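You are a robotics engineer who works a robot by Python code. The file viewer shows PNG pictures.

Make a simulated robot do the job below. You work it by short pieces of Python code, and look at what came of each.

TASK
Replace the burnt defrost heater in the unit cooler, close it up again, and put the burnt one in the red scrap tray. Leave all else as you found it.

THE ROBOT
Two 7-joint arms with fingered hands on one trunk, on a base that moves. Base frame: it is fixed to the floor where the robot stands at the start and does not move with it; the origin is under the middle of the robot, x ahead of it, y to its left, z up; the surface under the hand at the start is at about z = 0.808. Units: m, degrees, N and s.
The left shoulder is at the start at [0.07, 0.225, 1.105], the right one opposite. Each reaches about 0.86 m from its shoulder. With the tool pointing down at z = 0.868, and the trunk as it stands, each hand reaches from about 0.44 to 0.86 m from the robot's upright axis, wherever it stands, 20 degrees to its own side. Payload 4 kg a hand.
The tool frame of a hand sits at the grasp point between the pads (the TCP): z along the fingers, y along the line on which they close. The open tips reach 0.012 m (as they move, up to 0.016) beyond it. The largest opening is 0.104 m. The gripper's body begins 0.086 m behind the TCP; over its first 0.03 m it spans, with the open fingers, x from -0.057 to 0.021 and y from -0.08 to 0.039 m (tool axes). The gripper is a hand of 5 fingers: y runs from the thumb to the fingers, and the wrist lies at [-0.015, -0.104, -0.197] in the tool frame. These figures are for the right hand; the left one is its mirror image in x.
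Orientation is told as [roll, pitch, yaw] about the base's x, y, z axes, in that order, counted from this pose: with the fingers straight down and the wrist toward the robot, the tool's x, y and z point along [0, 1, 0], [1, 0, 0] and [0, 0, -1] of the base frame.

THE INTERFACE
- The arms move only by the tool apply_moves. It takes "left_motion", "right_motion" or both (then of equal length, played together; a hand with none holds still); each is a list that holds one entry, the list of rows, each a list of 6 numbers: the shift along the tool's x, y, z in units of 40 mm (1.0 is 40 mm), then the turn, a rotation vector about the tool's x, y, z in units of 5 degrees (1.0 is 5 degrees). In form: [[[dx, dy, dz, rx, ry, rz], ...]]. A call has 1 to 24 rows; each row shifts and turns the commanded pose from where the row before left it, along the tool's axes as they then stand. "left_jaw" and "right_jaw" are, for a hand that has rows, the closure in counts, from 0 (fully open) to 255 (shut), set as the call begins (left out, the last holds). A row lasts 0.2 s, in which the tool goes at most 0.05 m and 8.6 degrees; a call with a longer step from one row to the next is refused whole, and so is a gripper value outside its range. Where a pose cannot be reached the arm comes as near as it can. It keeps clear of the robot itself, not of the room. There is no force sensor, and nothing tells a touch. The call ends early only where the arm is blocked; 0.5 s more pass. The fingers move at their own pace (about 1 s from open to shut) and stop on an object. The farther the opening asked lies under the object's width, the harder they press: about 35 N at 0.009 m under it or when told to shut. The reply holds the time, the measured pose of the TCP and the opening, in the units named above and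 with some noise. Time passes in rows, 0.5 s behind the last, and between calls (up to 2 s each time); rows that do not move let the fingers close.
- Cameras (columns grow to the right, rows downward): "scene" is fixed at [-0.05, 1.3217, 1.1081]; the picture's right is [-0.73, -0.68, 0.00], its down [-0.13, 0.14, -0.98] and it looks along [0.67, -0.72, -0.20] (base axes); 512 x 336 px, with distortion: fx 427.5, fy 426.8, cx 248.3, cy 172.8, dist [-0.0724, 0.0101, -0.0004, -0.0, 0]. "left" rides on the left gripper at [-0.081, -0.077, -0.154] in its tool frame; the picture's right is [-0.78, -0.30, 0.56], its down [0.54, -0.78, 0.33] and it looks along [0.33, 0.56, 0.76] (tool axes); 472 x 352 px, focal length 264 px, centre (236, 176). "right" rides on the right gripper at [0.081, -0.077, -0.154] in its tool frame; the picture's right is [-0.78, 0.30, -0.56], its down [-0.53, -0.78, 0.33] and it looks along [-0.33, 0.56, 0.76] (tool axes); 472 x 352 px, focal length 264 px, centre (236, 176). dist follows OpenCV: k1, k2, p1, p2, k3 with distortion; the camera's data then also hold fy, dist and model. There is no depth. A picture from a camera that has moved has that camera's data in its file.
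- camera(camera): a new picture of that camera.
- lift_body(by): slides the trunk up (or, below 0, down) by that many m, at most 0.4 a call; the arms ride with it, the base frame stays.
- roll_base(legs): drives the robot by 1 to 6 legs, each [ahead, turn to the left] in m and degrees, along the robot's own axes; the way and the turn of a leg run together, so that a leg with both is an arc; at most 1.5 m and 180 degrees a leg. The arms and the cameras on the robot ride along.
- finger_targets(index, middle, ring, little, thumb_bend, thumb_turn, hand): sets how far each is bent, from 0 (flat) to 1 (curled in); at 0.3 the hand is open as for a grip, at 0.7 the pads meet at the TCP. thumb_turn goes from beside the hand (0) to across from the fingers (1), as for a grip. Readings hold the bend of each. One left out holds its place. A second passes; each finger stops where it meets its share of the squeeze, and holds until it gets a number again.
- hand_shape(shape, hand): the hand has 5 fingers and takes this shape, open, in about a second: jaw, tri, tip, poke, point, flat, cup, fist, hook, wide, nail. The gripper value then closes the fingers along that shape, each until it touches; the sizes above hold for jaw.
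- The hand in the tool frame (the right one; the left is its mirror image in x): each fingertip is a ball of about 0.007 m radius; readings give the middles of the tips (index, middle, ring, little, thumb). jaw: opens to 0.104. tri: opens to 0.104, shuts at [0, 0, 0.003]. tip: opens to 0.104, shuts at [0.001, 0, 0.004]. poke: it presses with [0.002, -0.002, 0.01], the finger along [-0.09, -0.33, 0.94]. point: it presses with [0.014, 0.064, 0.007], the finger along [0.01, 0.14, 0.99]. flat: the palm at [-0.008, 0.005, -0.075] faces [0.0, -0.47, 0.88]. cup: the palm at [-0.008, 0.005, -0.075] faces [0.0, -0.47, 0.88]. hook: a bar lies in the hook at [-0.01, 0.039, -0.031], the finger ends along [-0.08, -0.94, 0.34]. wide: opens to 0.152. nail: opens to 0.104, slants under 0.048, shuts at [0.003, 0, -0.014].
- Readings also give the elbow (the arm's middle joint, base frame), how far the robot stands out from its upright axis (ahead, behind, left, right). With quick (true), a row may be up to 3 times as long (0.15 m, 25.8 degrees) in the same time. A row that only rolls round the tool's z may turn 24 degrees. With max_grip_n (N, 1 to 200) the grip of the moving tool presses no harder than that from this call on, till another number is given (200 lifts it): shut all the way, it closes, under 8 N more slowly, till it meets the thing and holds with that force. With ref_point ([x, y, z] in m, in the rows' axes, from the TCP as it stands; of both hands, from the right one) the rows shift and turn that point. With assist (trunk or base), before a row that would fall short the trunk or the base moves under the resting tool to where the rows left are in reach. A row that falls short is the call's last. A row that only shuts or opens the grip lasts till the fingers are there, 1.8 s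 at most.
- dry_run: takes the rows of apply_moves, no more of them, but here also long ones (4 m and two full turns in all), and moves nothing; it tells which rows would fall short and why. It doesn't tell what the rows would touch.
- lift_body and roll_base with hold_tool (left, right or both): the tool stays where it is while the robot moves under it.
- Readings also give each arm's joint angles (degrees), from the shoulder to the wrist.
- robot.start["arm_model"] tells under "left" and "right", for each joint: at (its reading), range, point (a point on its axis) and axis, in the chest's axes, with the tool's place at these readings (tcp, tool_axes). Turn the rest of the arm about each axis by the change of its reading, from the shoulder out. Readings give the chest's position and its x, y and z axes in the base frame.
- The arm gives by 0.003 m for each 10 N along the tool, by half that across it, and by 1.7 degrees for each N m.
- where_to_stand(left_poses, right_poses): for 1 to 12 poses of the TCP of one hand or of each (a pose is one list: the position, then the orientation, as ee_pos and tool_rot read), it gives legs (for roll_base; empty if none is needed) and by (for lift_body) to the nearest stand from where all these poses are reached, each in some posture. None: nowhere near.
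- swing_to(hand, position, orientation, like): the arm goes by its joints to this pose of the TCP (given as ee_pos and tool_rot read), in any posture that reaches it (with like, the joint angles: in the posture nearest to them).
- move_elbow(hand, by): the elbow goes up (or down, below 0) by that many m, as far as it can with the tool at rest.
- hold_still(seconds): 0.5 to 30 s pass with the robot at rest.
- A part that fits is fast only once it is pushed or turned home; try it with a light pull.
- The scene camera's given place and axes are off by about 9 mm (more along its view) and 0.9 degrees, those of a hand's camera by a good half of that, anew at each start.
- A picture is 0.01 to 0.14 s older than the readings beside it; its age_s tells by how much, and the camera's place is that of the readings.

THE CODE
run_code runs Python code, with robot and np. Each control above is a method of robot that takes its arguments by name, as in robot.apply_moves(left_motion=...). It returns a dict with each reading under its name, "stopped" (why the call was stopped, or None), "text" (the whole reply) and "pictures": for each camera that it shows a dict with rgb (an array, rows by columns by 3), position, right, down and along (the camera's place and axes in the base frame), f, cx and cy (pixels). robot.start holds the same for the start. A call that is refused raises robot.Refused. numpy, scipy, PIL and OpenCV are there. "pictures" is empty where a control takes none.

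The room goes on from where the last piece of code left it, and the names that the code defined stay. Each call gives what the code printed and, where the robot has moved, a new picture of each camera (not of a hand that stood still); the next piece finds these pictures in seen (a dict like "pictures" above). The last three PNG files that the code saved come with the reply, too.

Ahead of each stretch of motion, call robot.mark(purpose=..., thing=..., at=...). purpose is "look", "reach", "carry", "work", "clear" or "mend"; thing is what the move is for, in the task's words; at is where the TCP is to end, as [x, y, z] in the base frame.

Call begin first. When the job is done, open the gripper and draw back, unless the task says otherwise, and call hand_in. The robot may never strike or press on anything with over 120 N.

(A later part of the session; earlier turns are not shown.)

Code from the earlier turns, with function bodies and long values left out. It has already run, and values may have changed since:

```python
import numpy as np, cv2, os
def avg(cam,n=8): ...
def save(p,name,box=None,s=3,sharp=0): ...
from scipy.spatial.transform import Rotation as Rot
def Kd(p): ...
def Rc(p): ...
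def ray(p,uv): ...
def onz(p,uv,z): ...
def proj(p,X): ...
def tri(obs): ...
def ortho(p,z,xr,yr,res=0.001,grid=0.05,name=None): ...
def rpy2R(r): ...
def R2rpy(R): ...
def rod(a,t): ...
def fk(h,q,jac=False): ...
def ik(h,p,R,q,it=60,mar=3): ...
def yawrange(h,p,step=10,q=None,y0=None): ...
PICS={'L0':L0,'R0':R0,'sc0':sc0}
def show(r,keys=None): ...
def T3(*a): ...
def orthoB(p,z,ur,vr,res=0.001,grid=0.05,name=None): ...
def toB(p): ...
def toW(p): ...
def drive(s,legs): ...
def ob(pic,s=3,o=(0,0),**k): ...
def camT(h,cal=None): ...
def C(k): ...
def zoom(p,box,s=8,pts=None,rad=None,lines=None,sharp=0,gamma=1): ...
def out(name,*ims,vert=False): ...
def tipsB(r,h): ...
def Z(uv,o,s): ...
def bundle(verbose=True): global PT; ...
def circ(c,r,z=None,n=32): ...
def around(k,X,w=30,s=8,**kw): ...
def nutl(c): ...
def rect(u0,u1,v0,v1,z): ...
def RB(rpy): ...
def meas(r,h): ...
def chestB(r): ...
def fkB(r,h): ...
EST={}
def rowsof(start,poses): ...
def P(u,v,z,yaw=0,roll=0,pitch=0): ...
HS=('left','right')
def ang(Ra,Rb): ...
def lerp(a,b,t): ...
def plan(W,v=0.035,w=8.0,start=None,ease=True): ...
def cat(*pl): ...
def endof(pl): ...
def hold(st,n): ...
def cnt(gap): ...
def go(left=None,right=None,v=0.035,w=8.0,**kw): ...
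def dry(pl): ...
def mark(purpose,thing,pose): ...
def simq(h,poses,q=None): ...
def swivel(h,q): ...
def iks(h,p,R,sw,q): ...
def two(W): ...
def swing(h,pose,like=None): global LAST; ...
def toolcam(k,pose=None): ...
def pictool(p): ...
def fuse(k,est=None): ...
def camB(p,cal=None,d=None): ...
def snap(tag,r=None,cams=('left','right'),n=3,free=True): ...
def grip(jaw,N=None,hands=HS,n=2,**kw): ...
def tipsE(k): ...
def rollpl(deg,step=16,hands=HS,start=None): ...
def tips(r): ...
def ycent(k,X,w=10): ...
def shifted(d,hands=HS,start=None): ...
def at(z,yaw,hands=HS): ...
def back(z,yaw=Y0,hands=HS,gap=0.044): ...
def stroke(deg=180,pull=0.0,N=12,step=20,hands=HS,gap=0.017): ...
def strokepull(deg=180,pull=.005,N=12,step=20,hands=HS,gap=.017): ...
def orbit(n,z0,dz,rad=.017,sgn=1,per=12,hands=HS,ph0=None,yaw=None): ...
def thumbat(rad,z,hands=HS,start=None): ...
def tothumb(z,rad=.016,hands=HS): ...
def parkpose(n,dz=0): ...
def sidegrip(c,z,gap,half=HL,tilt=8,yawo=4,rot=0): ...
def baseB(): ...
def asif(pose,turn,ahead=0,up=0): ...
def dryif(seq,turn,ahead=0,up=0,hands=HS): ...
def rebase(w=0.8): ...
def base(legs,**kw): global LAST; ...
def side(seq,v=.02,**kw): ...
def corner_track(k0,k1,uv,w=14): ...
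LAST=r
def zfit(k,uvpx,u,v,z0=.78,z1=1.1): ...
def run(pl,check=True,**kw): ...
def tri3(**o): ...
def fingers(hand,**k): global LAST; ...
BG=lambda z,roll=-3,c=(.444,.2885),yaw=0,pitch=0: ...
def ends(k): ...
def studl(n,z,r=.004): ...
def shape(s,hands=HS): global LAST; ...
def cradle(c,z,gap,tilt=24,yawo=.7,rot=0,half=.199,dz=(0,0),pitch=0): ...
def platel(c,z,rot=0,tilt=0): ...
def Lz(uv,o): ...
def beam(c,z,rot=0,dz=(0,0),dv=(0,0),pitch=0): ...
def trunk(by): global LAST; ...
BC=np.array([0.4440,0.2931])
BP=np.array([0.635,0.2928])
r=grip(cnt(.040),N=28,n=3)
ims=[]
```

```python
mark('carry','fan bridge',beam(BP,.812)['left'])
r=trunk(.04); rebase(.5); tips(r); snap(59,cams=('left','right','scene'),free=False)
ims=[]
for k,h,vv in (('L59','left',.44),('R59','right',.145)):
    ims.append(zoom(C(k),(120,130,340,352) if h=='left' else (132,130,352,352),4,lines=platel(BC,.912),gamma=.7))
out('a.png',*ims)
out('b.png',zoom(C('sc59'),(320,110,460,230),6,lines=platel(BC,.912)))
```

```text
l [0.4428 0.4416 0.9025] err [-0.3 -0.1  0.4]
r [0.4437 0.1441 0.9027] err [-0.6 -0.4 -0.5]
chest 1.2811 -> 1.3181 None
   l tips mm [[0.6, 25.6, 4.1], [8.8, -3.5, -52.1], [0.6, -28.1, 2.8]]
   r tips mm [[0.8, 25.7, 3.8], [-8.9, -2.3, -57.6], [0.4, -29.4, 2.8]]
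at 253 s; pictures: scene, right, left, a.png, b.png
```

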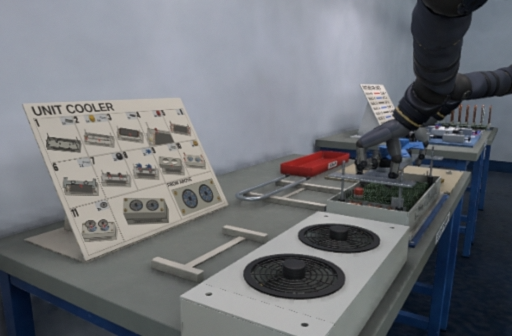

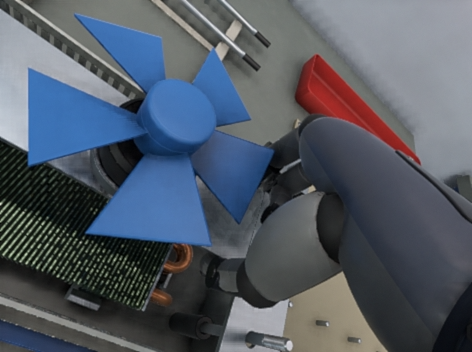

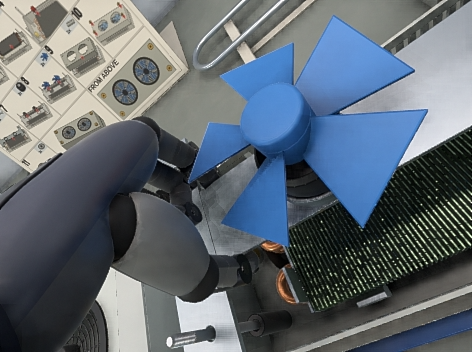

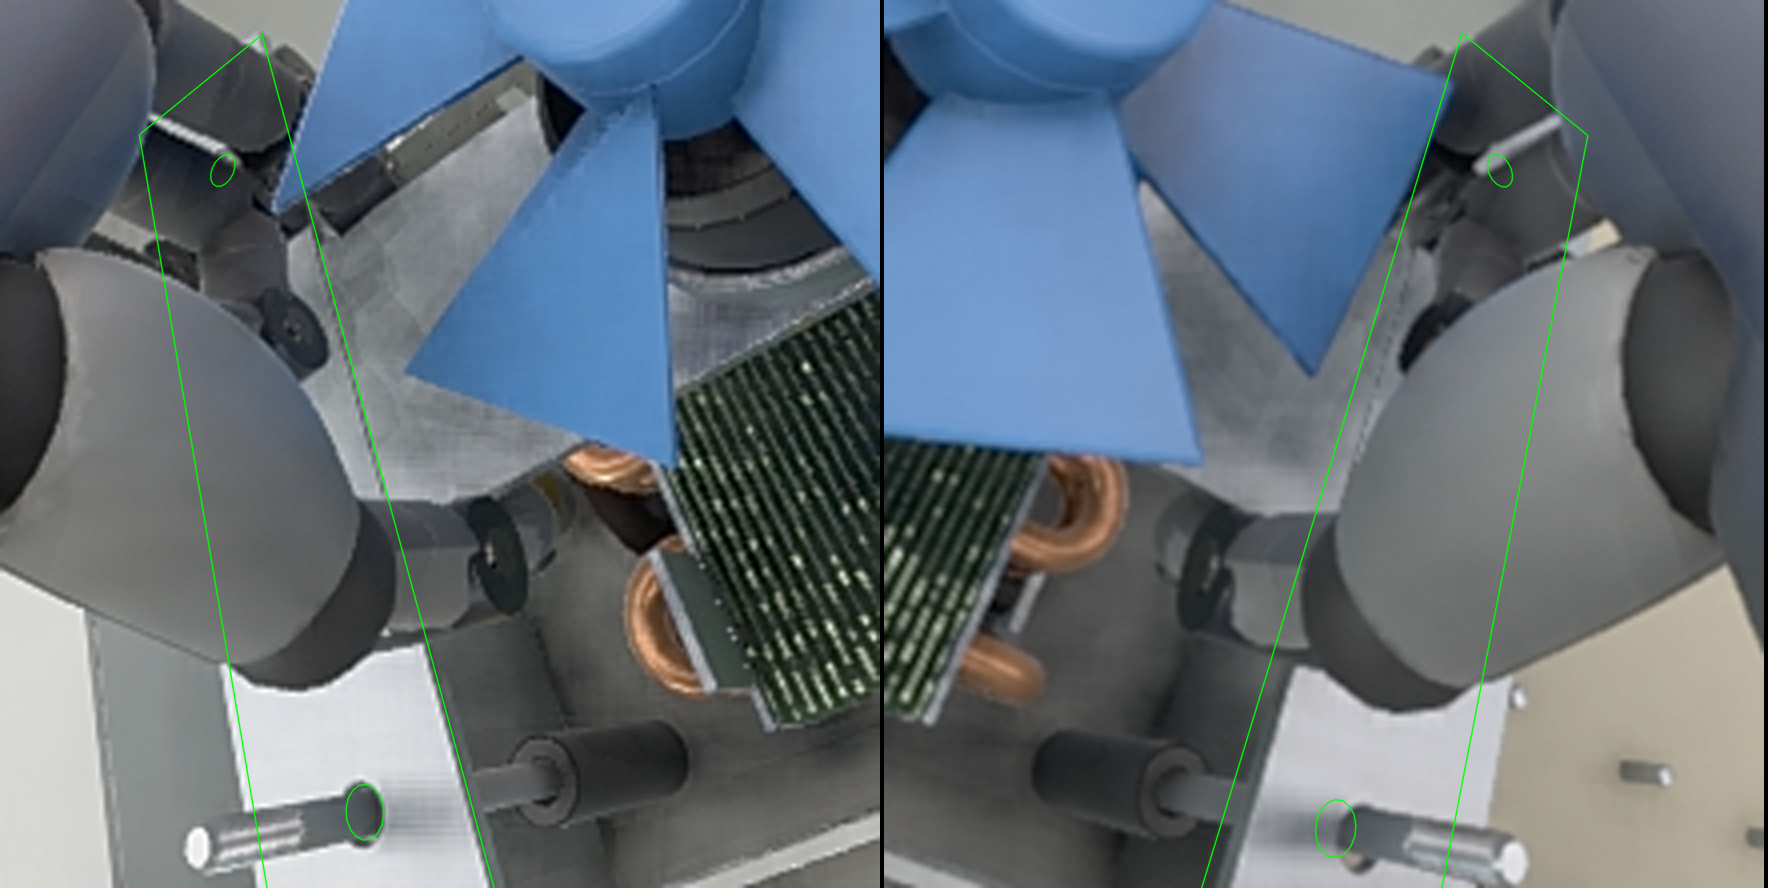

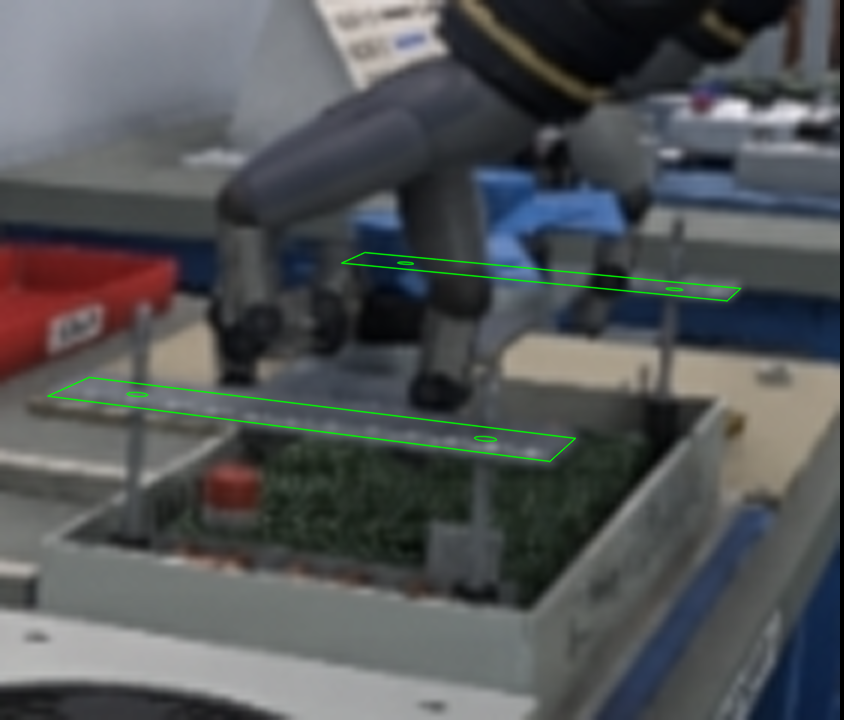

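```python
r=trunk(.05); rebase(.5); tips(r); snap(60,cams=('left','right','scene'),free=False)
ims=[]
for k,h,vv in (('L60','left',.44),('R60','right',.145)):
    ims.append(zoom(C(k),(120,130,340,352) if h=='left' else (132,130,352,352),4,lines=platel(BC,.962),gamma=.7))
out('a.png',*ims)
out('b.png',zoom(C('sc60'),(320,100,460,220),6,lines=platel(BC,.962)))
zc=.952
seq=[beam(BP-[.02,0],zc),beam(BP,zc-.02),beam(BP,.835)]
dry(plan({h:[s[h] for s in seq] for h in HS},v=.02))
```

```text
l [0.4429 0.4404 0.9521] err [-0.1 -1.3 -0.2]
r [0.4443 0.1436 0.9516] err [ 0.3 -0.7 -1.3]
chest 1.3181 -> 1.3677 None
   l tips mm [[0.3, 26.6, 3.6], [9.1, -4.1, -50.1], [0.3, -28.8, 2.7]]
   r tips mm [[0.9, 24.8, 4.1], [-8.8, -3.6, -53.7], [0.3, -29.7, 3.4]]
every row is in reach
at 254 s; pictures: scene, right, left, a.png, b.png
```

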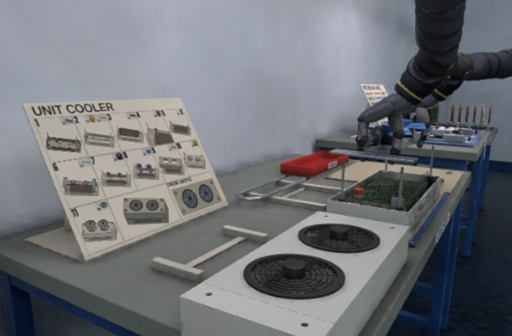

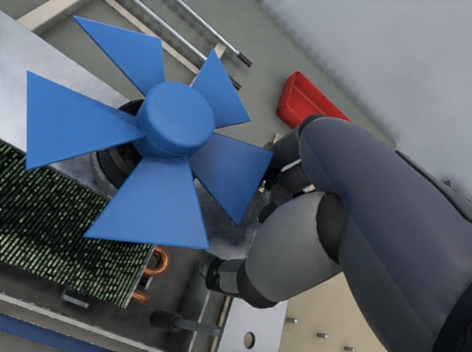

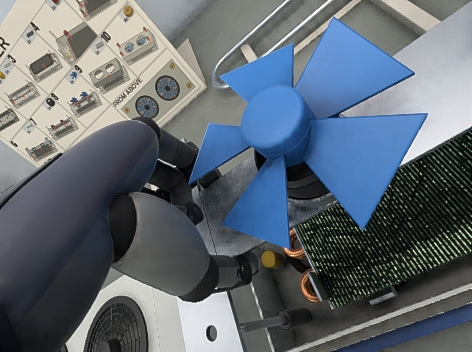

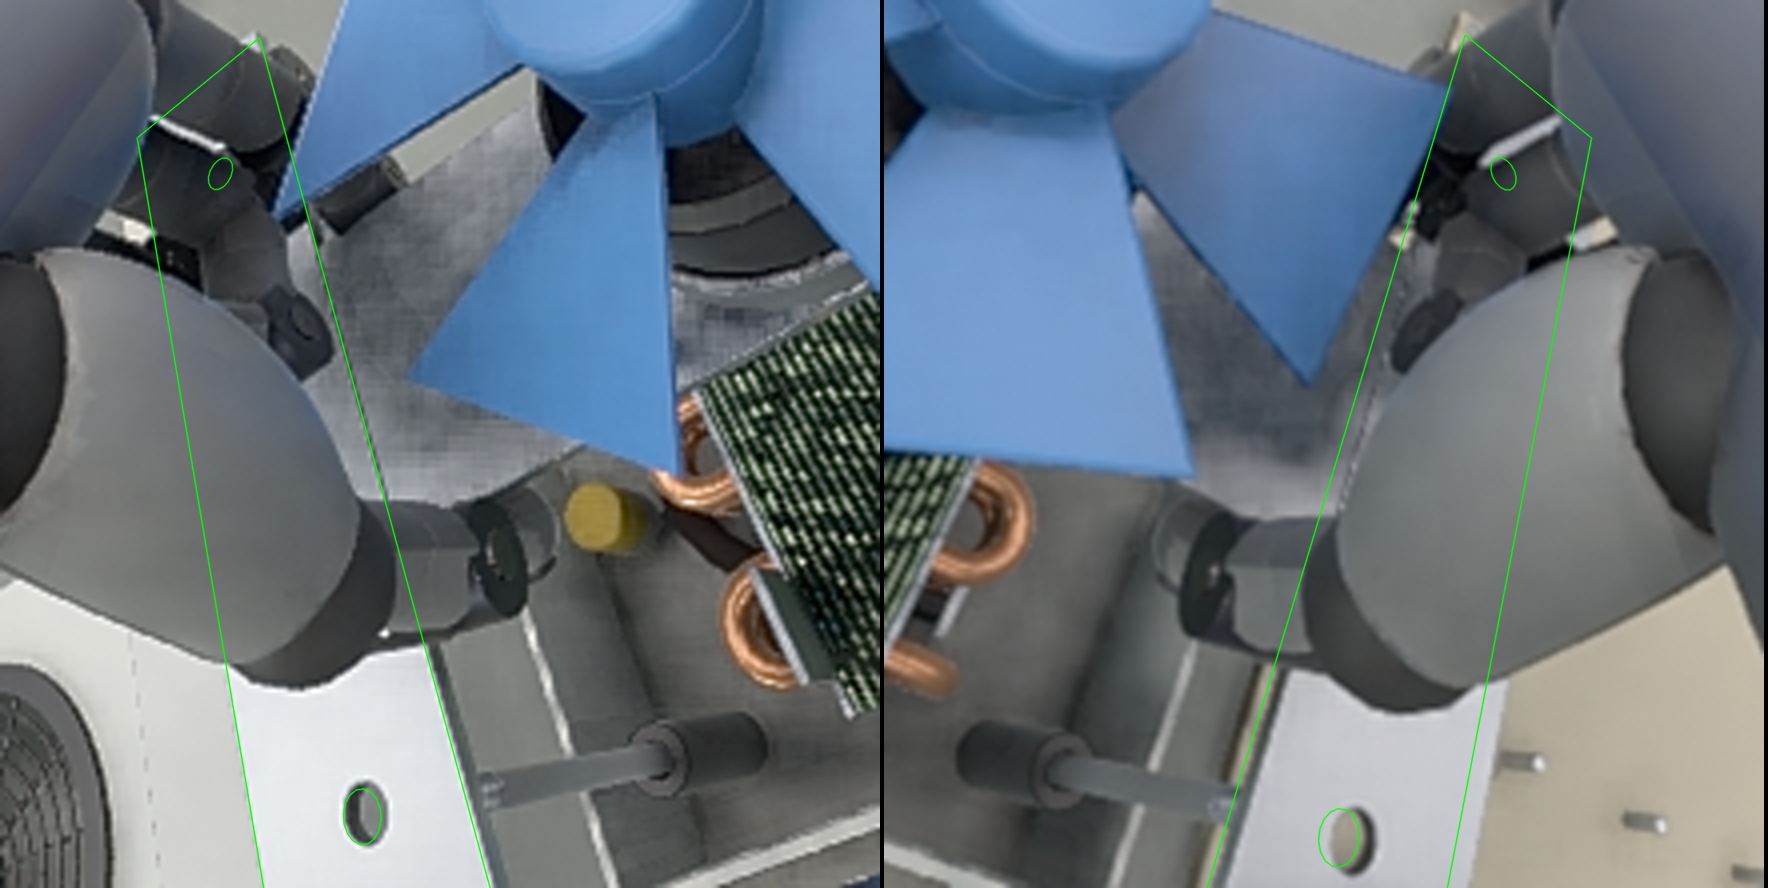

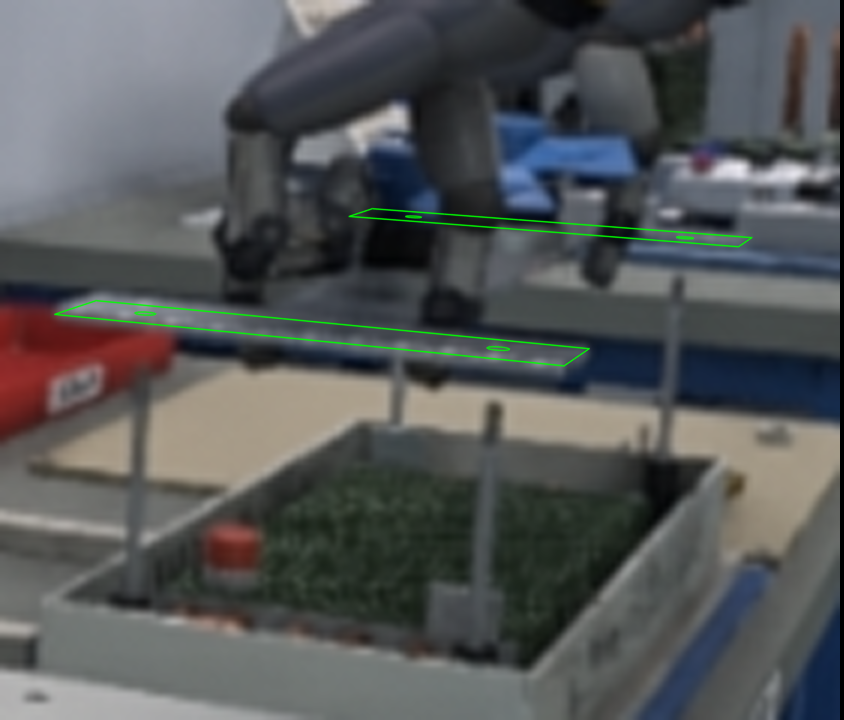

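```python
G0={h:EST[h] for h in HS}; print(G0)
def mv(du,dv,z,G=None):
    G=G or G0; z0=np.mean([G[h][0][2] for h in G])
    return {h:(G[h][0]+np.array([du,dv,z-z0]),G[h][1]) for h in G}
du=.637-.4435
seq=[mv(.03,0,.956),mv(du-.025,0,.956),mv(du-.003,0,.935),mv(du,0,.90),mv(du,0,.832)]
r=side(seq,v=.018); tips(r); show(r); snap(61,cams=('left','right','scene'),free=False)
BP=np.array([.637,.2925])
ims=[]
for k,h,vv in (('L61','left',.44),('R61','right',.145)):
    ims.append(zoom(C(k),(120,130,340,352) if h=='left' else (132,130,352,352),4,lines=platel(BP,.842),gamma=.7))
out('a.png',*ims)
out('b.png',zoom(C('sc61'),(230,130,400,230),6,lines=platel(BP,.842)))
```

```text
{'left': (array([0.4429, 0.441 , 0.9522]), array([[-0.0039,  1.    , -0.0034],
       [ 1.    ,  0.0039,  0.0009],
       [ 0.0009, -0.0034, -1.    ]])), 'right': (array([0.4441, 0.1439, 0.9523]), array([[ 0.    ,  1.    ,  0.0007],
       [ 1.    , -0.    , -0.0033],
       [-0.0033,  0.0007, -1.    ]]))}
l [0.6373 0.44   0.8326] [0.  0.2 0.2] err mm [ 0.9 -1.   0.6] [-0.1  0.  -0. ] gap 0.0399 bend [0.54, 0.97, 0.99, 1.0, 0.54]
r [0.6361 0.1439 0.8314] [-0.2 -0.1  0. ] err mm [-1.5 -0.  -0.6] [-0.  -0.1 -0. ] gap 0.0413 bend [0.55, 0.99, 1.0, 1.0, 0.53]
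   l tips mm [[0.3, 26.6, 3.6], [9.4, -3.1, -54.4], [-0.5, -28.2, 2.7]]
   r tips mm [[0.1, 25.5, 3.8], [-8.7, -3.2, -56.0], [0.5, -31.1, 3.1]]
stopped: None t 258.1
left [0.5426 0.5526 0.8326] [0.0, 0.2, 11.1] gap 0.0399 bend [0.54, 0.97, 0.99, 1.0, 0.54, 1.0] q [62.8, 12.6, -109.3, 42.6, 44.6, -29.8, 69.6]
right [0.5974 0.2616 0.8314] [-0.2, -0.1, 10.9] gap 0.0413 bend [0.55, 0.99, 1.0, 1.0, 0.53, 1.0] q [49.7, 15.8, -73.0, 44.4, -151.4, 36.6, -130.9]
base [-0.0999, 0.288, 11.0] chest [-0.0969, 0.2901, 1.3689]
at 258 s; pictures: scene, right, left, a.png, b.png
```

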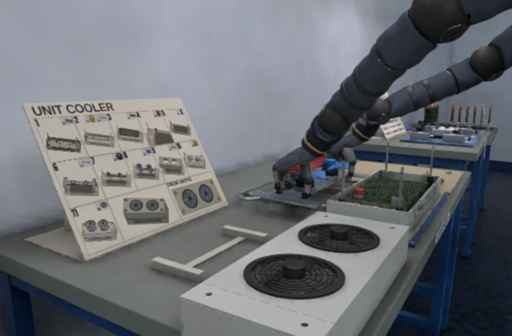

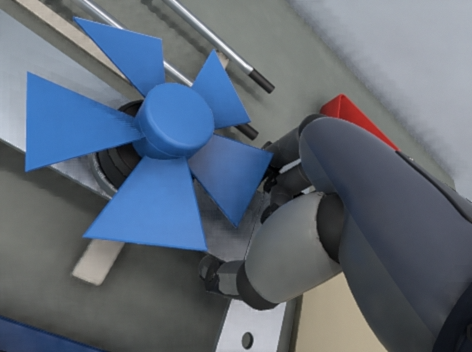

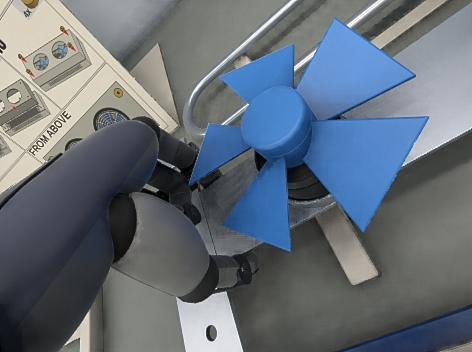

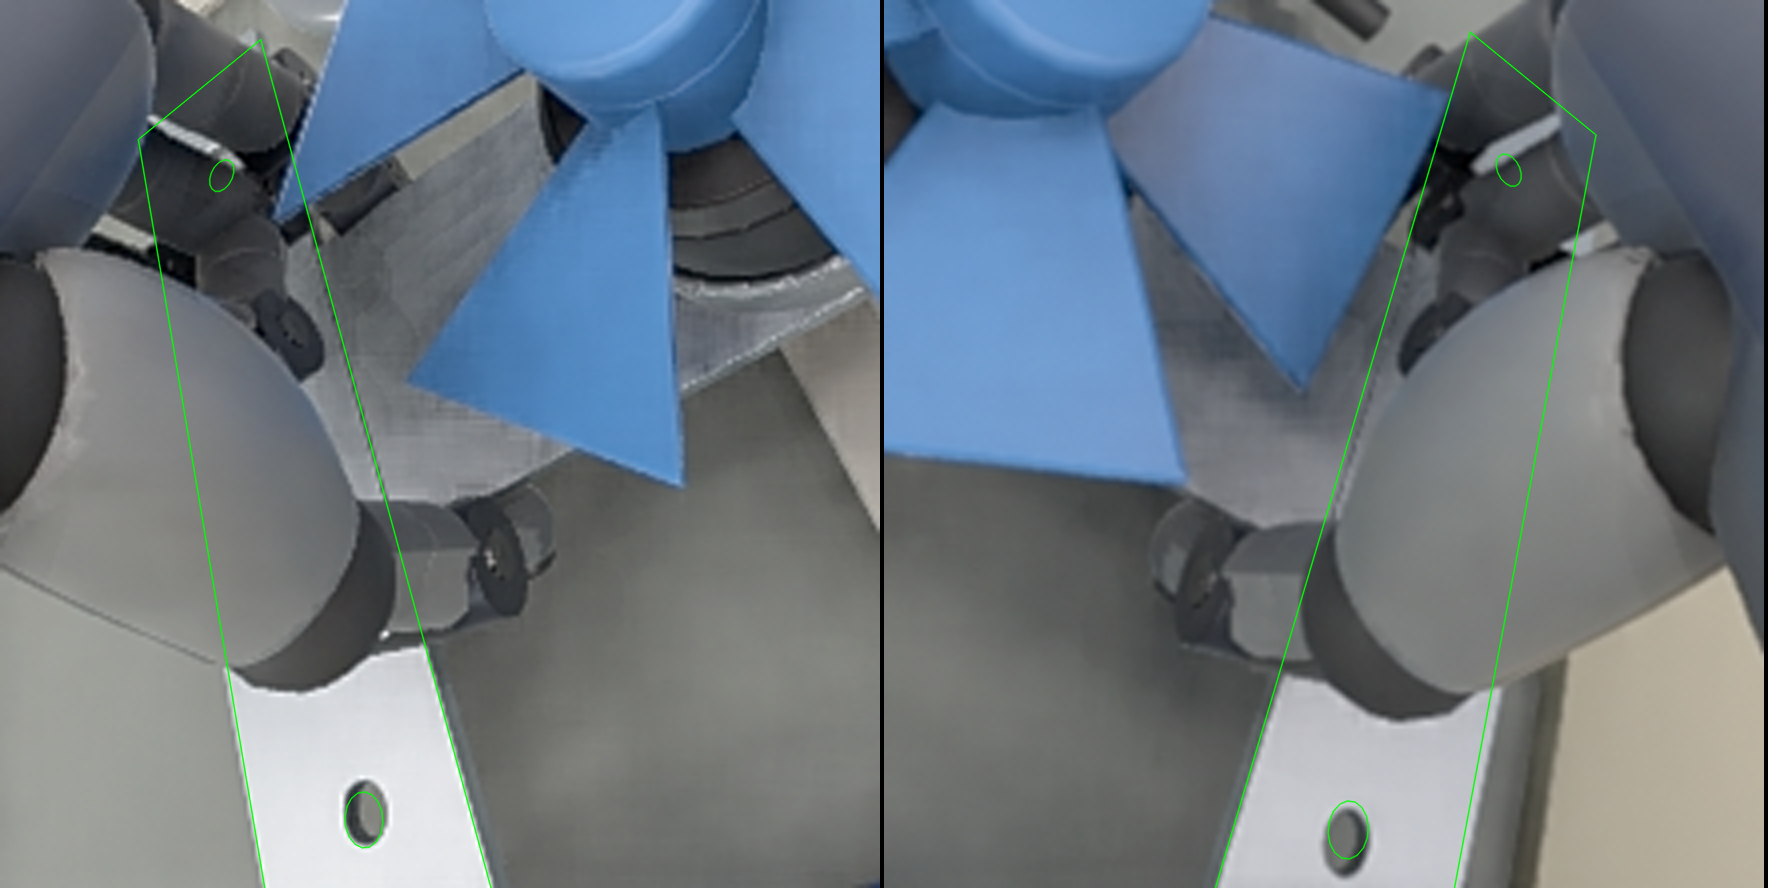

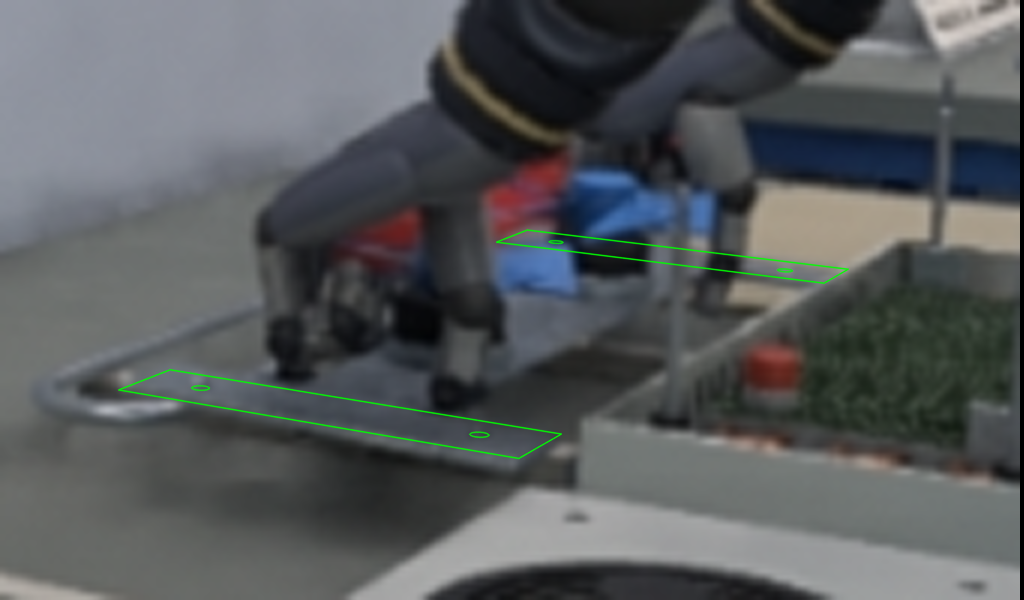

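```python
r=side([mv(du,0,.8122)],v=.007); tips(r)
r=grip(cnt(.047),n=1); tips(r)
mark('clear','fan bridge',beam(BP,.93)['left'])
r=grip(cnt(.076),n=2); tips(r)
rebase(.5); snap(62,cams=('left','right','scene'))
ims=[]
for k,h,vv in (('L62','left',.44),('R62','right',.145)):
    ims.append(zoom(C(k),(120,130,340,352) if h=='left' else (132,130,352,352),4,lines=platel(BP,.8167),gamma=.7))
out('a.png',*ims)
out('b.png',zoom(C('sc62'),(230,130,400,230),6,lines=platel(BP,.8167)))
```

```text
l [0.6364 0.4412 0.8111] [0.  0.2 0.2] err mm [ 0.   0.2 -1.1] [-0.1  0.  -0. ] gap 0.04 bend [0.53, 0.96, 0.98, 0.99, 0.54]
r [0.6367 0.1434 0.8123] [-0.2 -0.1  0. ] err mm [-0.9 -0.5  0.1] [-0.  -0.1 -0. ] gap 0.0407 bend [0.55, 0.99, 1.0, 1.0, 0.53]
   l tips mm [[-0.1, 28.0, 4.5], [8.2, -4.2, -51.8], [0.8, -30.8, 2.8]]
   r tips mm [[-0.4, 25.0, 4.3], [-9.3, -2.9, -56.8], [-0.7, -30.6, 3.5]]
l [0.6367 0.441  0.8119] [0.1 0.1 0.2] err mm [ 0.3 -0.1  0. ] [ 0.1 -0.1 -0. ] gap 0.0467 bend [0.52, 0.98, 0.99, 1.0, 0.52]
r [0.6369 0.1432 0.8119] [-0.2 -0.1  0. ] err mm [-0.5 -0.6 -0.4] [-0. -0. -0.] gap 0.0482 bend [0.53, 1.0, 1.0, 1.0, 0.5]
   l tips mm [[0.5, 29.6, 4.0], [9.0, -2.5, -53.8], [-0.2, -31.0, 2.9]]
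   r tips mm [[-0.6, 29.2, 3.5], [-9.3, -2.9, -56.8], [0.2, -34.1, 2.0]]
l [0.6363 0.4413 0.8121] [0.1 0.1 0.2] err mm [-0.1  0.2  0.2] [ 0.1 -0.1 -0. ] gap 0.0771 bend [0.4, 0.93, 0.95, 0.97, 0.39]
r [0.6369 0.1448 0.8125] [-0.2 -0.1  0. ] err mm [-0.5  1.   0.2] [-0. -0. -0.] gap 0.0764 bend [0.41, 0.93, 0.95, 0.96, 0.41]
   l tips mm [[0.9, 45.8, 3.9], [9.1, -3.8, -47.6], [0.1, -45.2, 3.4]]
   r tips mm [[-0.5, 44.7, 3.3], [-9.2, -3.9, -46.9], [0.4, -46.1, 3.3]]
at 263 s; pictures: scene, right, left, a.png, b.png
```

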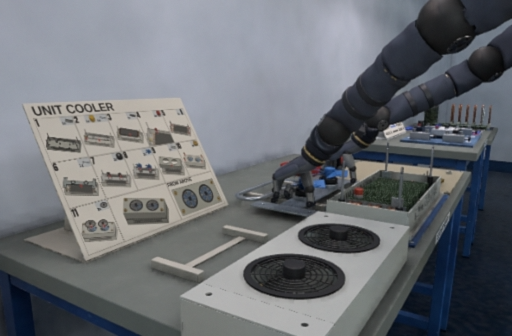

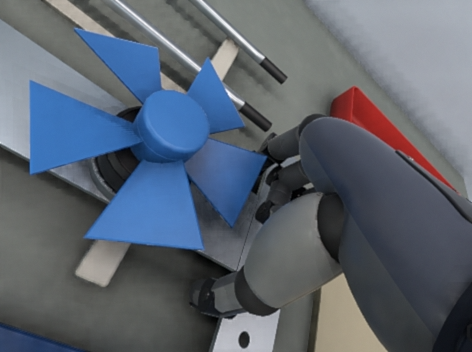

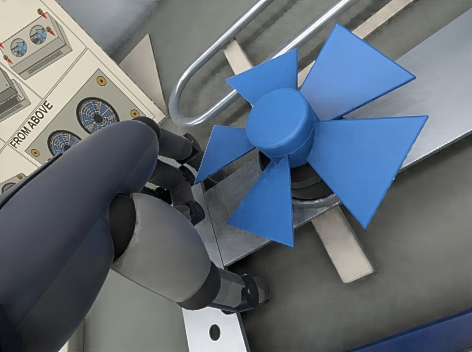

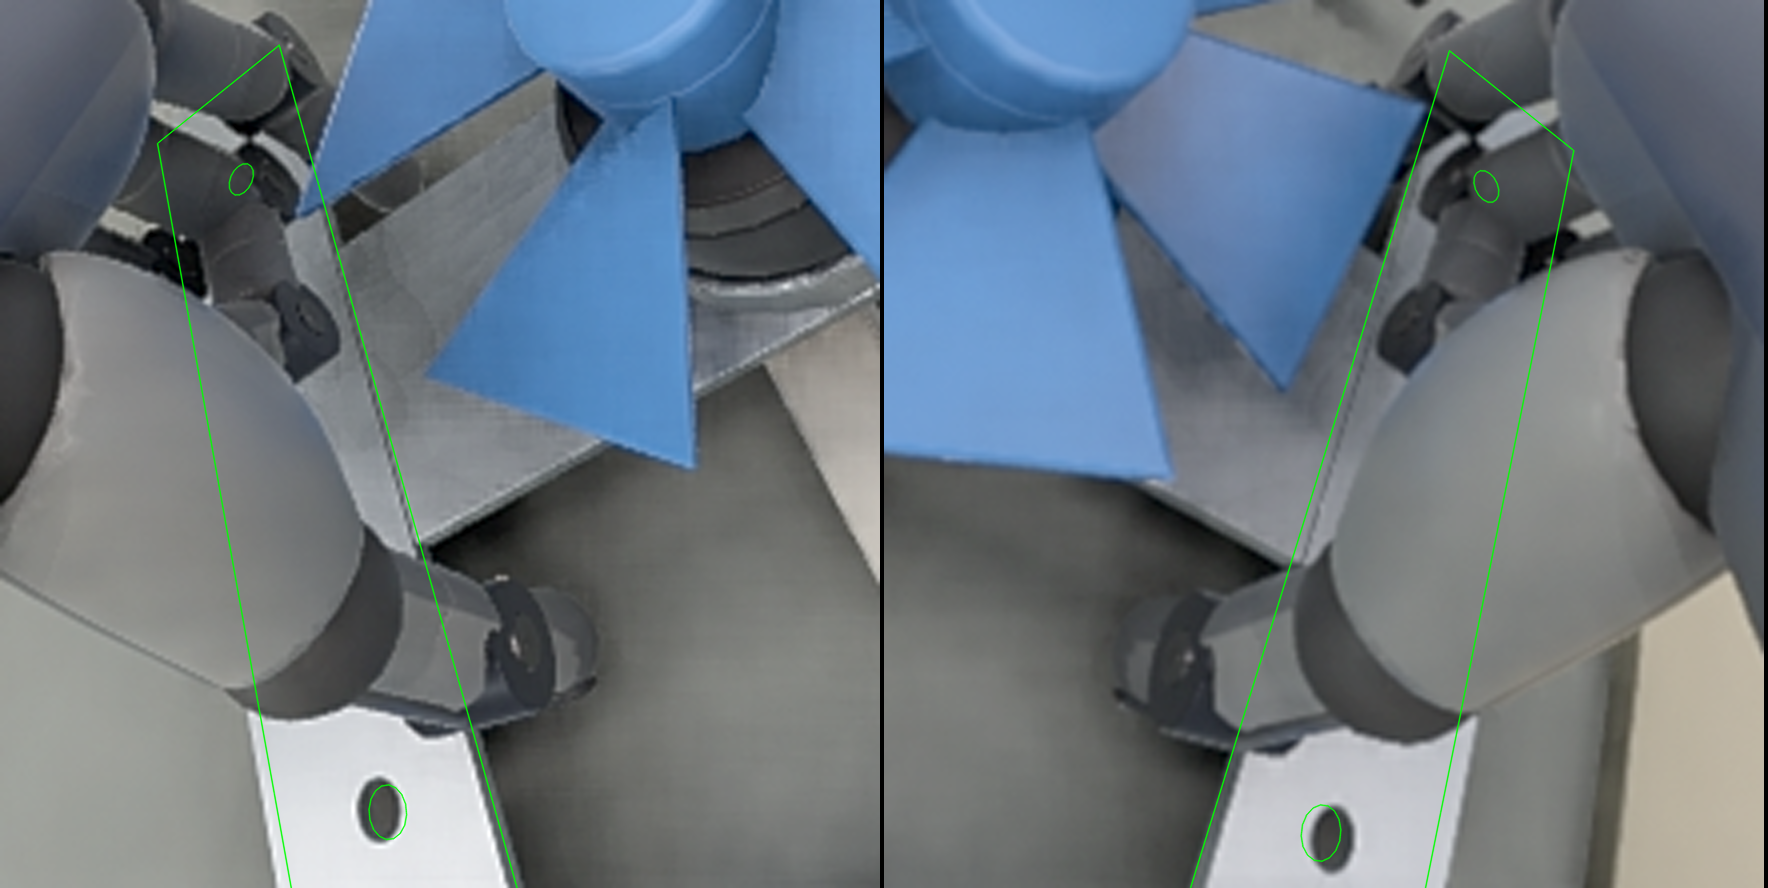

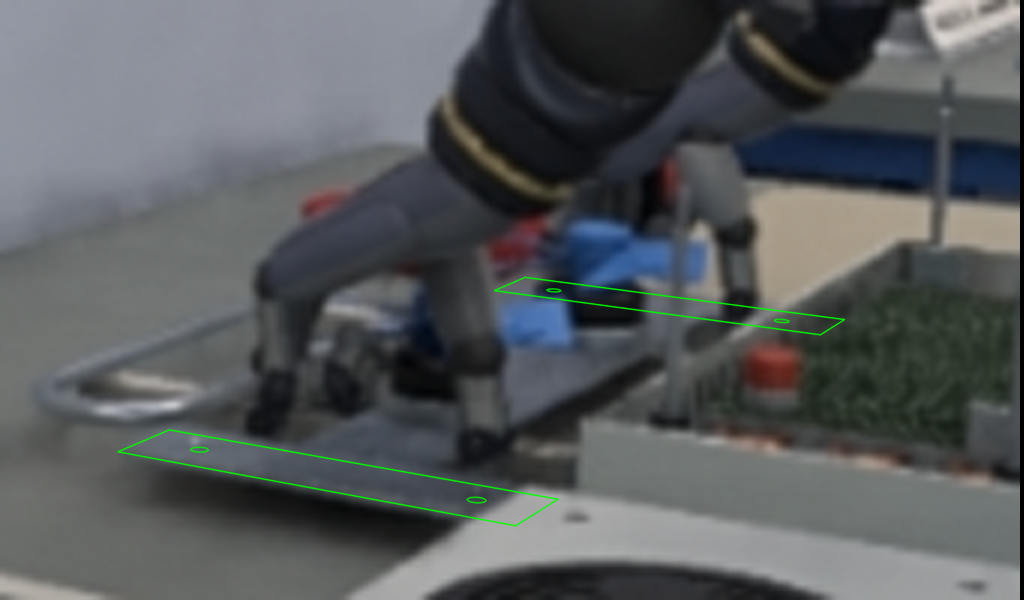

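```python
BP=np.array([.637,.2925]); BPZ=.818
out('a.png',zoom(C('L60'),(230,200,400,352),6,gamma=.7),zoom(C('R60'),(50,200,220,352),6,gamma=.7))
out('b.png',zoom(C('sc62'),(340,150,450,225),12,gamma=.7))
print(sorted(PICS.keys()))
```

```text
['L0', 'L1', 'L10', 'L11', 'L12', 'L13', 'L14', 'L15', 'L16', 'L17', 'L18', 'L19', 'L2', 'L20', 'L21', 'L22', 'L23', 'L24', 'L25', 'L26', 'L27', 'L28', 'L29', 'L3', 'L30', 'L31', 'L32', 'L33', 'L34', 'L35', 'L36', 'L37', 'L38', 'L39', 'L4', 'L40', 'L41', 'L42', 'L43', 'L44', 'L45', 'L46', 'L47', 'L48', 'L49', 'L5', 'L50', 'L51', 'L52', 'L53', 'L54', 'L55', 'L56', 'L57', 'L58', 'L59', 'L6', 'L60', 'L61', 'L62', 'L7', 'L8', 'L9', 'Lo1', 'Lo2', 'Lo3', 'Lo4', 'Lu3', 'Lu4', 'Lu5', 'Lu6', 'R0', 'R1', 'R10', 'R11', 'R12', 'R13', 'R14', 'R15', 'R16', 'R17', 'R18', 'R19', 'R2', 'R20', 'R21', 'R22', 'R23', 'R24', 'R25', 'R26', 'R27', 'R28', 'R29', 'R3', 'R30', 'R31', 'R32', 'R33', 'R34', 'R35', 'R36', 'R37', 'R38', 'R39', 'R4', 'R40', 'R41', 'R42', 'R43', 'R44', 'R45', 'R46', 'R47', 'R48', 'R49', 'R5', 'R50', 'R51', 'R52', 'R53', 'R54', 'R55', 'R56', 'R57', 'R58', 'R59', 'R6', 'R60', 'R61', 'R62', 'R7', 'R8', 'R9', 'Ro1', 'Ro2', 'Ro3', 'Ro4', 'Ru3', 'Ru4', 'Ru5', 'Ru6', 'sc0', 'sc1', 'sc12', 'sc13', 'sc14', 'sc15', 'sc16', 'sc17', 'sc18', 'sc19', 'sc20', 'sc21', 'sc22', 'sc23', 'sc24', 'sc26', 'sc27', 'sc30', 'sc31', 'sc32', 'sc33', 'sc34', 'sc35', 'sc36', 'sc37', 'sc38', 'sc40', 'sc42', 'sc43', 'sc44', 'sc45', 'sc46', 'sc47', 'sc48', 'sc49', 'sc50', 'sc51', 'sc52', 'sc53', 'sc54', 'sc58', 'sc59', 'sc6', 'sc60', 'sc61', 'sc62', 'sc7', 'sc9', 'sco1', 'sco2', 'sco3', 'sco4', 'scu3', 'scu4', 'scu5', 'scu6']
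at 263 s; pictures: b.png
```

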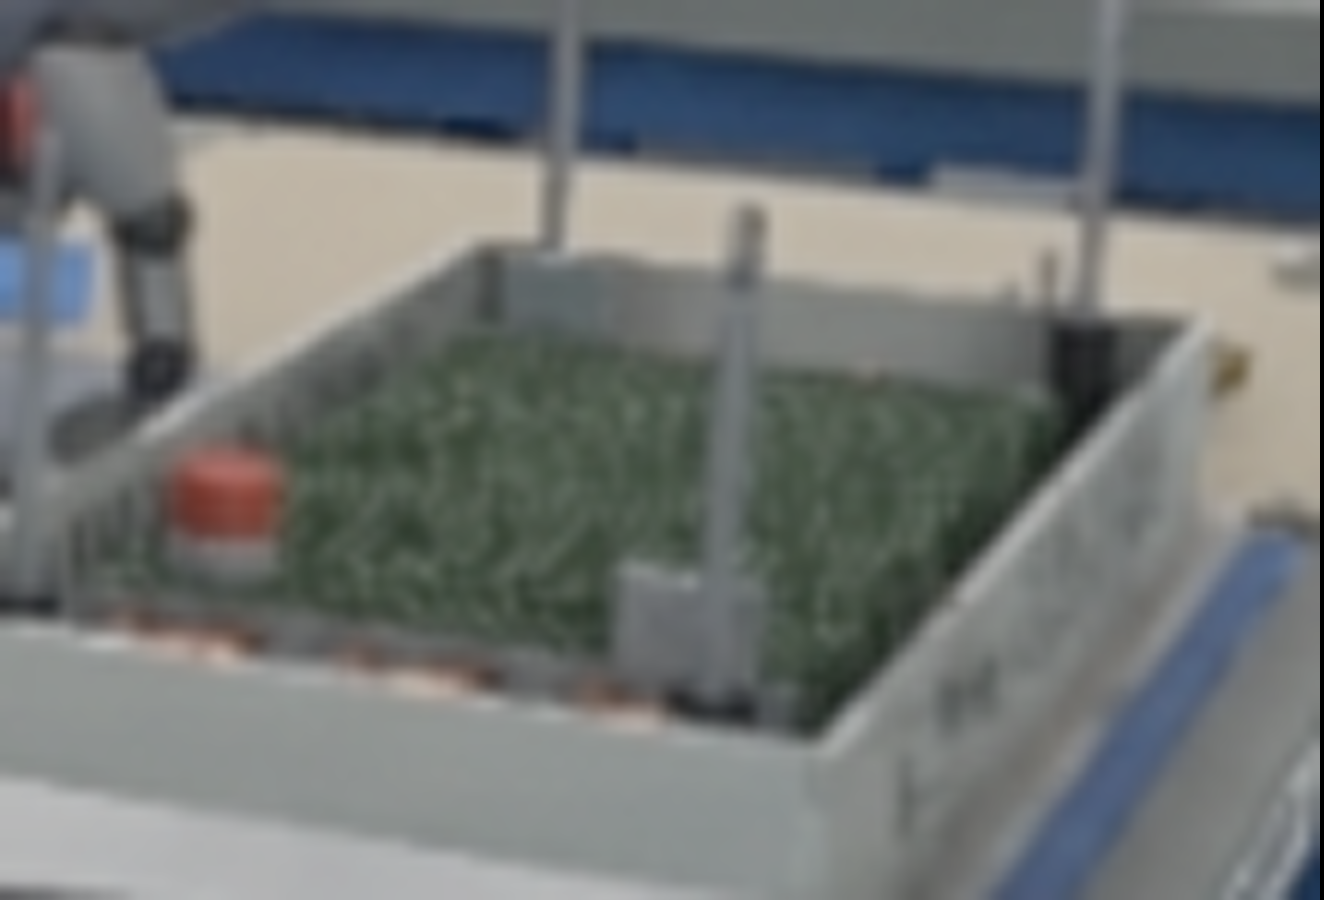

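```python
out('a.png',zoom(C('L60'),(230,200,400,352),5,gamma=.7),zoom(C('R60'),(50,200,220,352),5,gamma=.7))
out('b.png',zoom(C('L59'),(230,200,400,352),5,gamma=.7),zoom(C('R59'),(50,200,220,352),5,gamma=.7))
```

```text
at 263 s; pictures: a.png, b.png
```

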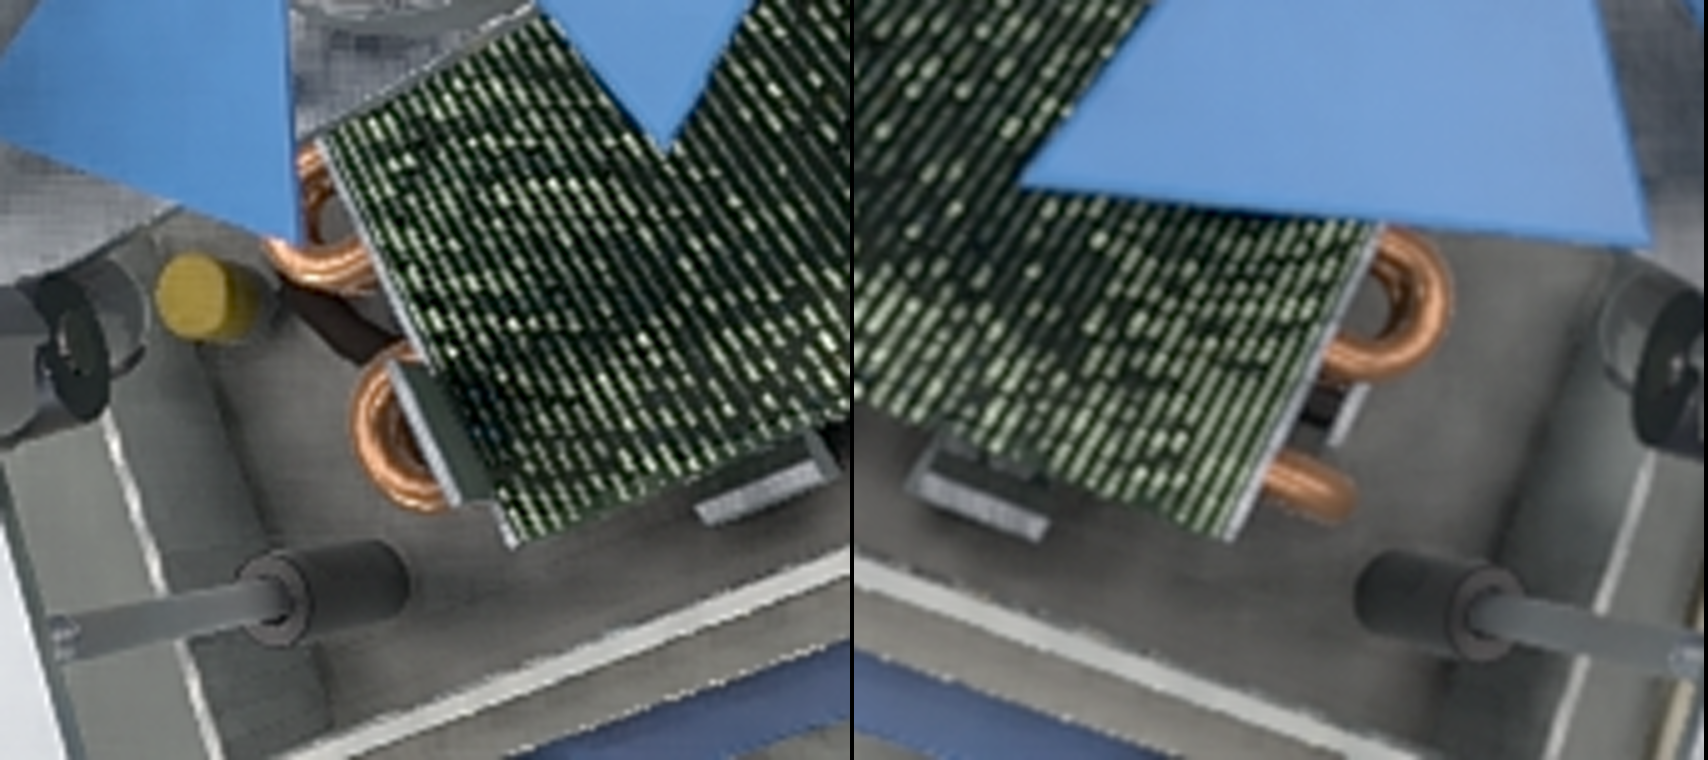

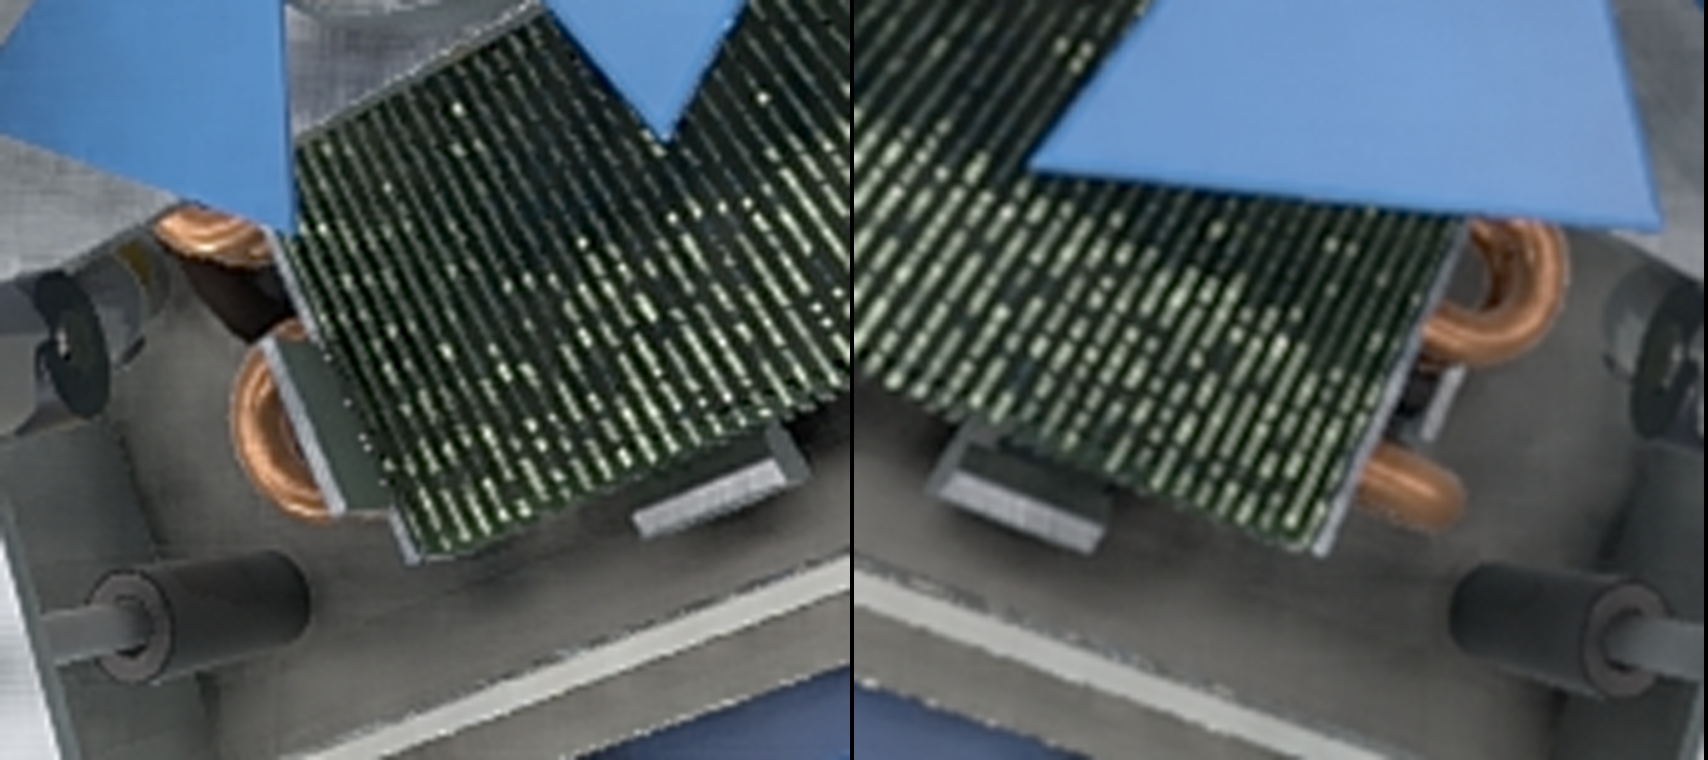

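```python
def PL(u,v,z,yaw=0,lu=0,lv=0):
    """lu: top leans to +u, lv: top leans to +v"""
    return (np.array([u,v,z],float),Rot.from_euler('y',lu,degrees=True).as_matrix()@Rot.from_euler('x',-lv,degrees=True).as_matrix()@RB([0,0,yaw]))
CC=np.array([.444,.292])
def coilp(c,z,rot=0,yl=-90,yr=-90,lean=15,off=(0,0)):
    Rz=Rot.from_euler('z',rot,degrees=True).as_matrix(); o={}
    for h,s,y in (('left',1,yl),('right',-1,yr)):
        p,R=PL(-s*.042,s*.136,0,y,s*lean); o[h]=(np.r_[c,z]+Rz@p,Rz@R)
    return o
def simS(h,poses,stands,q):
    o=[]
    for (p,R),S in zip(poses,stands):
        Rch=Rot.from_euler('z',S[2],degrees=True).as_matrix(); c=np.array([S[0],S[1],S[3]])
        q,e=ik(h,Rch.T@(p-c),Rch.T@R,q,40); o.append(np.r_[q,e*1000])
    return np.array(o)
np.set_printoptions(linewidth=160,suppress=True)
S0=np.array([-.0416,.3039,0,1.37])
def path(seq,stands,n=6):
    PP={h:[] for h in HS}; SS=[]
    for i in range(len(seq)-1):
        for t in np.linspace(0,1,n+1)[1:]:
            for h in HS: PP[h].append(lerp(seq[i][h],seq[i+1][h],t))
            SS.append(np.array(stands[i])*(1-t)+np.array(stands[i+1])*t)
    for h in HS:
        o=simS(h,PP[h],SS,np.array(LAST[h+'_joint angles'])); print(h); print(np.round(o[n-1::n]), 'maxerr',o[:,7].max().round(1))
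cur={h:EST[h] for h in HS}
for cz in (1.25,):
    Sa=np.r_[S0[:3],cz]
    for nm,c,rot,Sb in (('board',(.59,-.12),-15,np.r_[drive(S0[:3],[[.09,-28]]),1.15]),('rack',(.64,.72),10,np.r_[drive(S0[:3],[[.09,28]]),1.15])):
        print(nm,Sb)
        path([cur,beam(BP,.98),coilp(CC,.98),coilp(CC,.865),coilp(CC,1.01),coilp(c,1.0,rot),coilp(c,.865,rot)],[S0,S0,S0,Sa,Sa,Sb,Sb])
```

```text
board [  0.0449   0.2823 -28.       1.15  ]
left
[[ 70.  27. -92.  71.  43. -52.  62.   0.]
 [ 61.  43. -84.  89. 109. -61. -53.   0.]
 [ 57.  43. -77.  90. 104. -65. -51.   0.]
 [ 67.  46. -68. 100. 110. -77. -37.   0.]
 [ 83.  18. -67.  59. 106. -82. -33.   0.]
 [ 70.  17. -68.  56. 101. -74. -42.   0.]] maxerr 0.1
right
[[  72.   29.  -95.   72. -135.   49. -118.    0.]
 [  75.   20. -107.   91. -126.  103.   -7.    0.]
 [  84.   16. -118.   91. -116.   95.   -2.    0.]
 [ 105.   19. -118.  102.  -99.  100.   -5.    0.]
 [ 104.   14. -114.   52. -106.   85.  -60.    0.]
 [  89.   13. -112.   49. -116.   78.  -54.    0.]] maxerr 0.2
rack [ 0.0449  0.3255 28.      1.15  ]
left
[[  70.   27.  -92.   71.   43.  -52.   62.    0.]
 [  61.   43.  -84.   89.  109.  -61.  -53.    0.]
 [  57.   43.  -77.   90.  104.  -65.  -51.    0.]
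 [  67.   46.  -68.  100.  110.  -77.  -37.    0.]
 [  93.   14.  -78.   17.  113. -109.  -91.   83.]
 [  81.   13.  -71.   17.  103. -100.  -97.   86.]] maxerr 85.8
right
[[  72.   29.  -95.   72. -135.   49. -118.    0.]
 [  75.   20. -107.   91. -126.  103.   -7.    0.]
 [  84.   16. -118.   91. -116.   95.   -2.    0.]
 [ 105.   19. -118.  102.  -99.  100.   -5.    0.]
 [  94.  -20.  -96.    8. -119.  106.  -46.   20.]
 [  81.  -20.  -98.    8. -121.   96.  -39.   24.]] maxerr 24.2
at 263 s; pictures: none, as the robot has not moved
```

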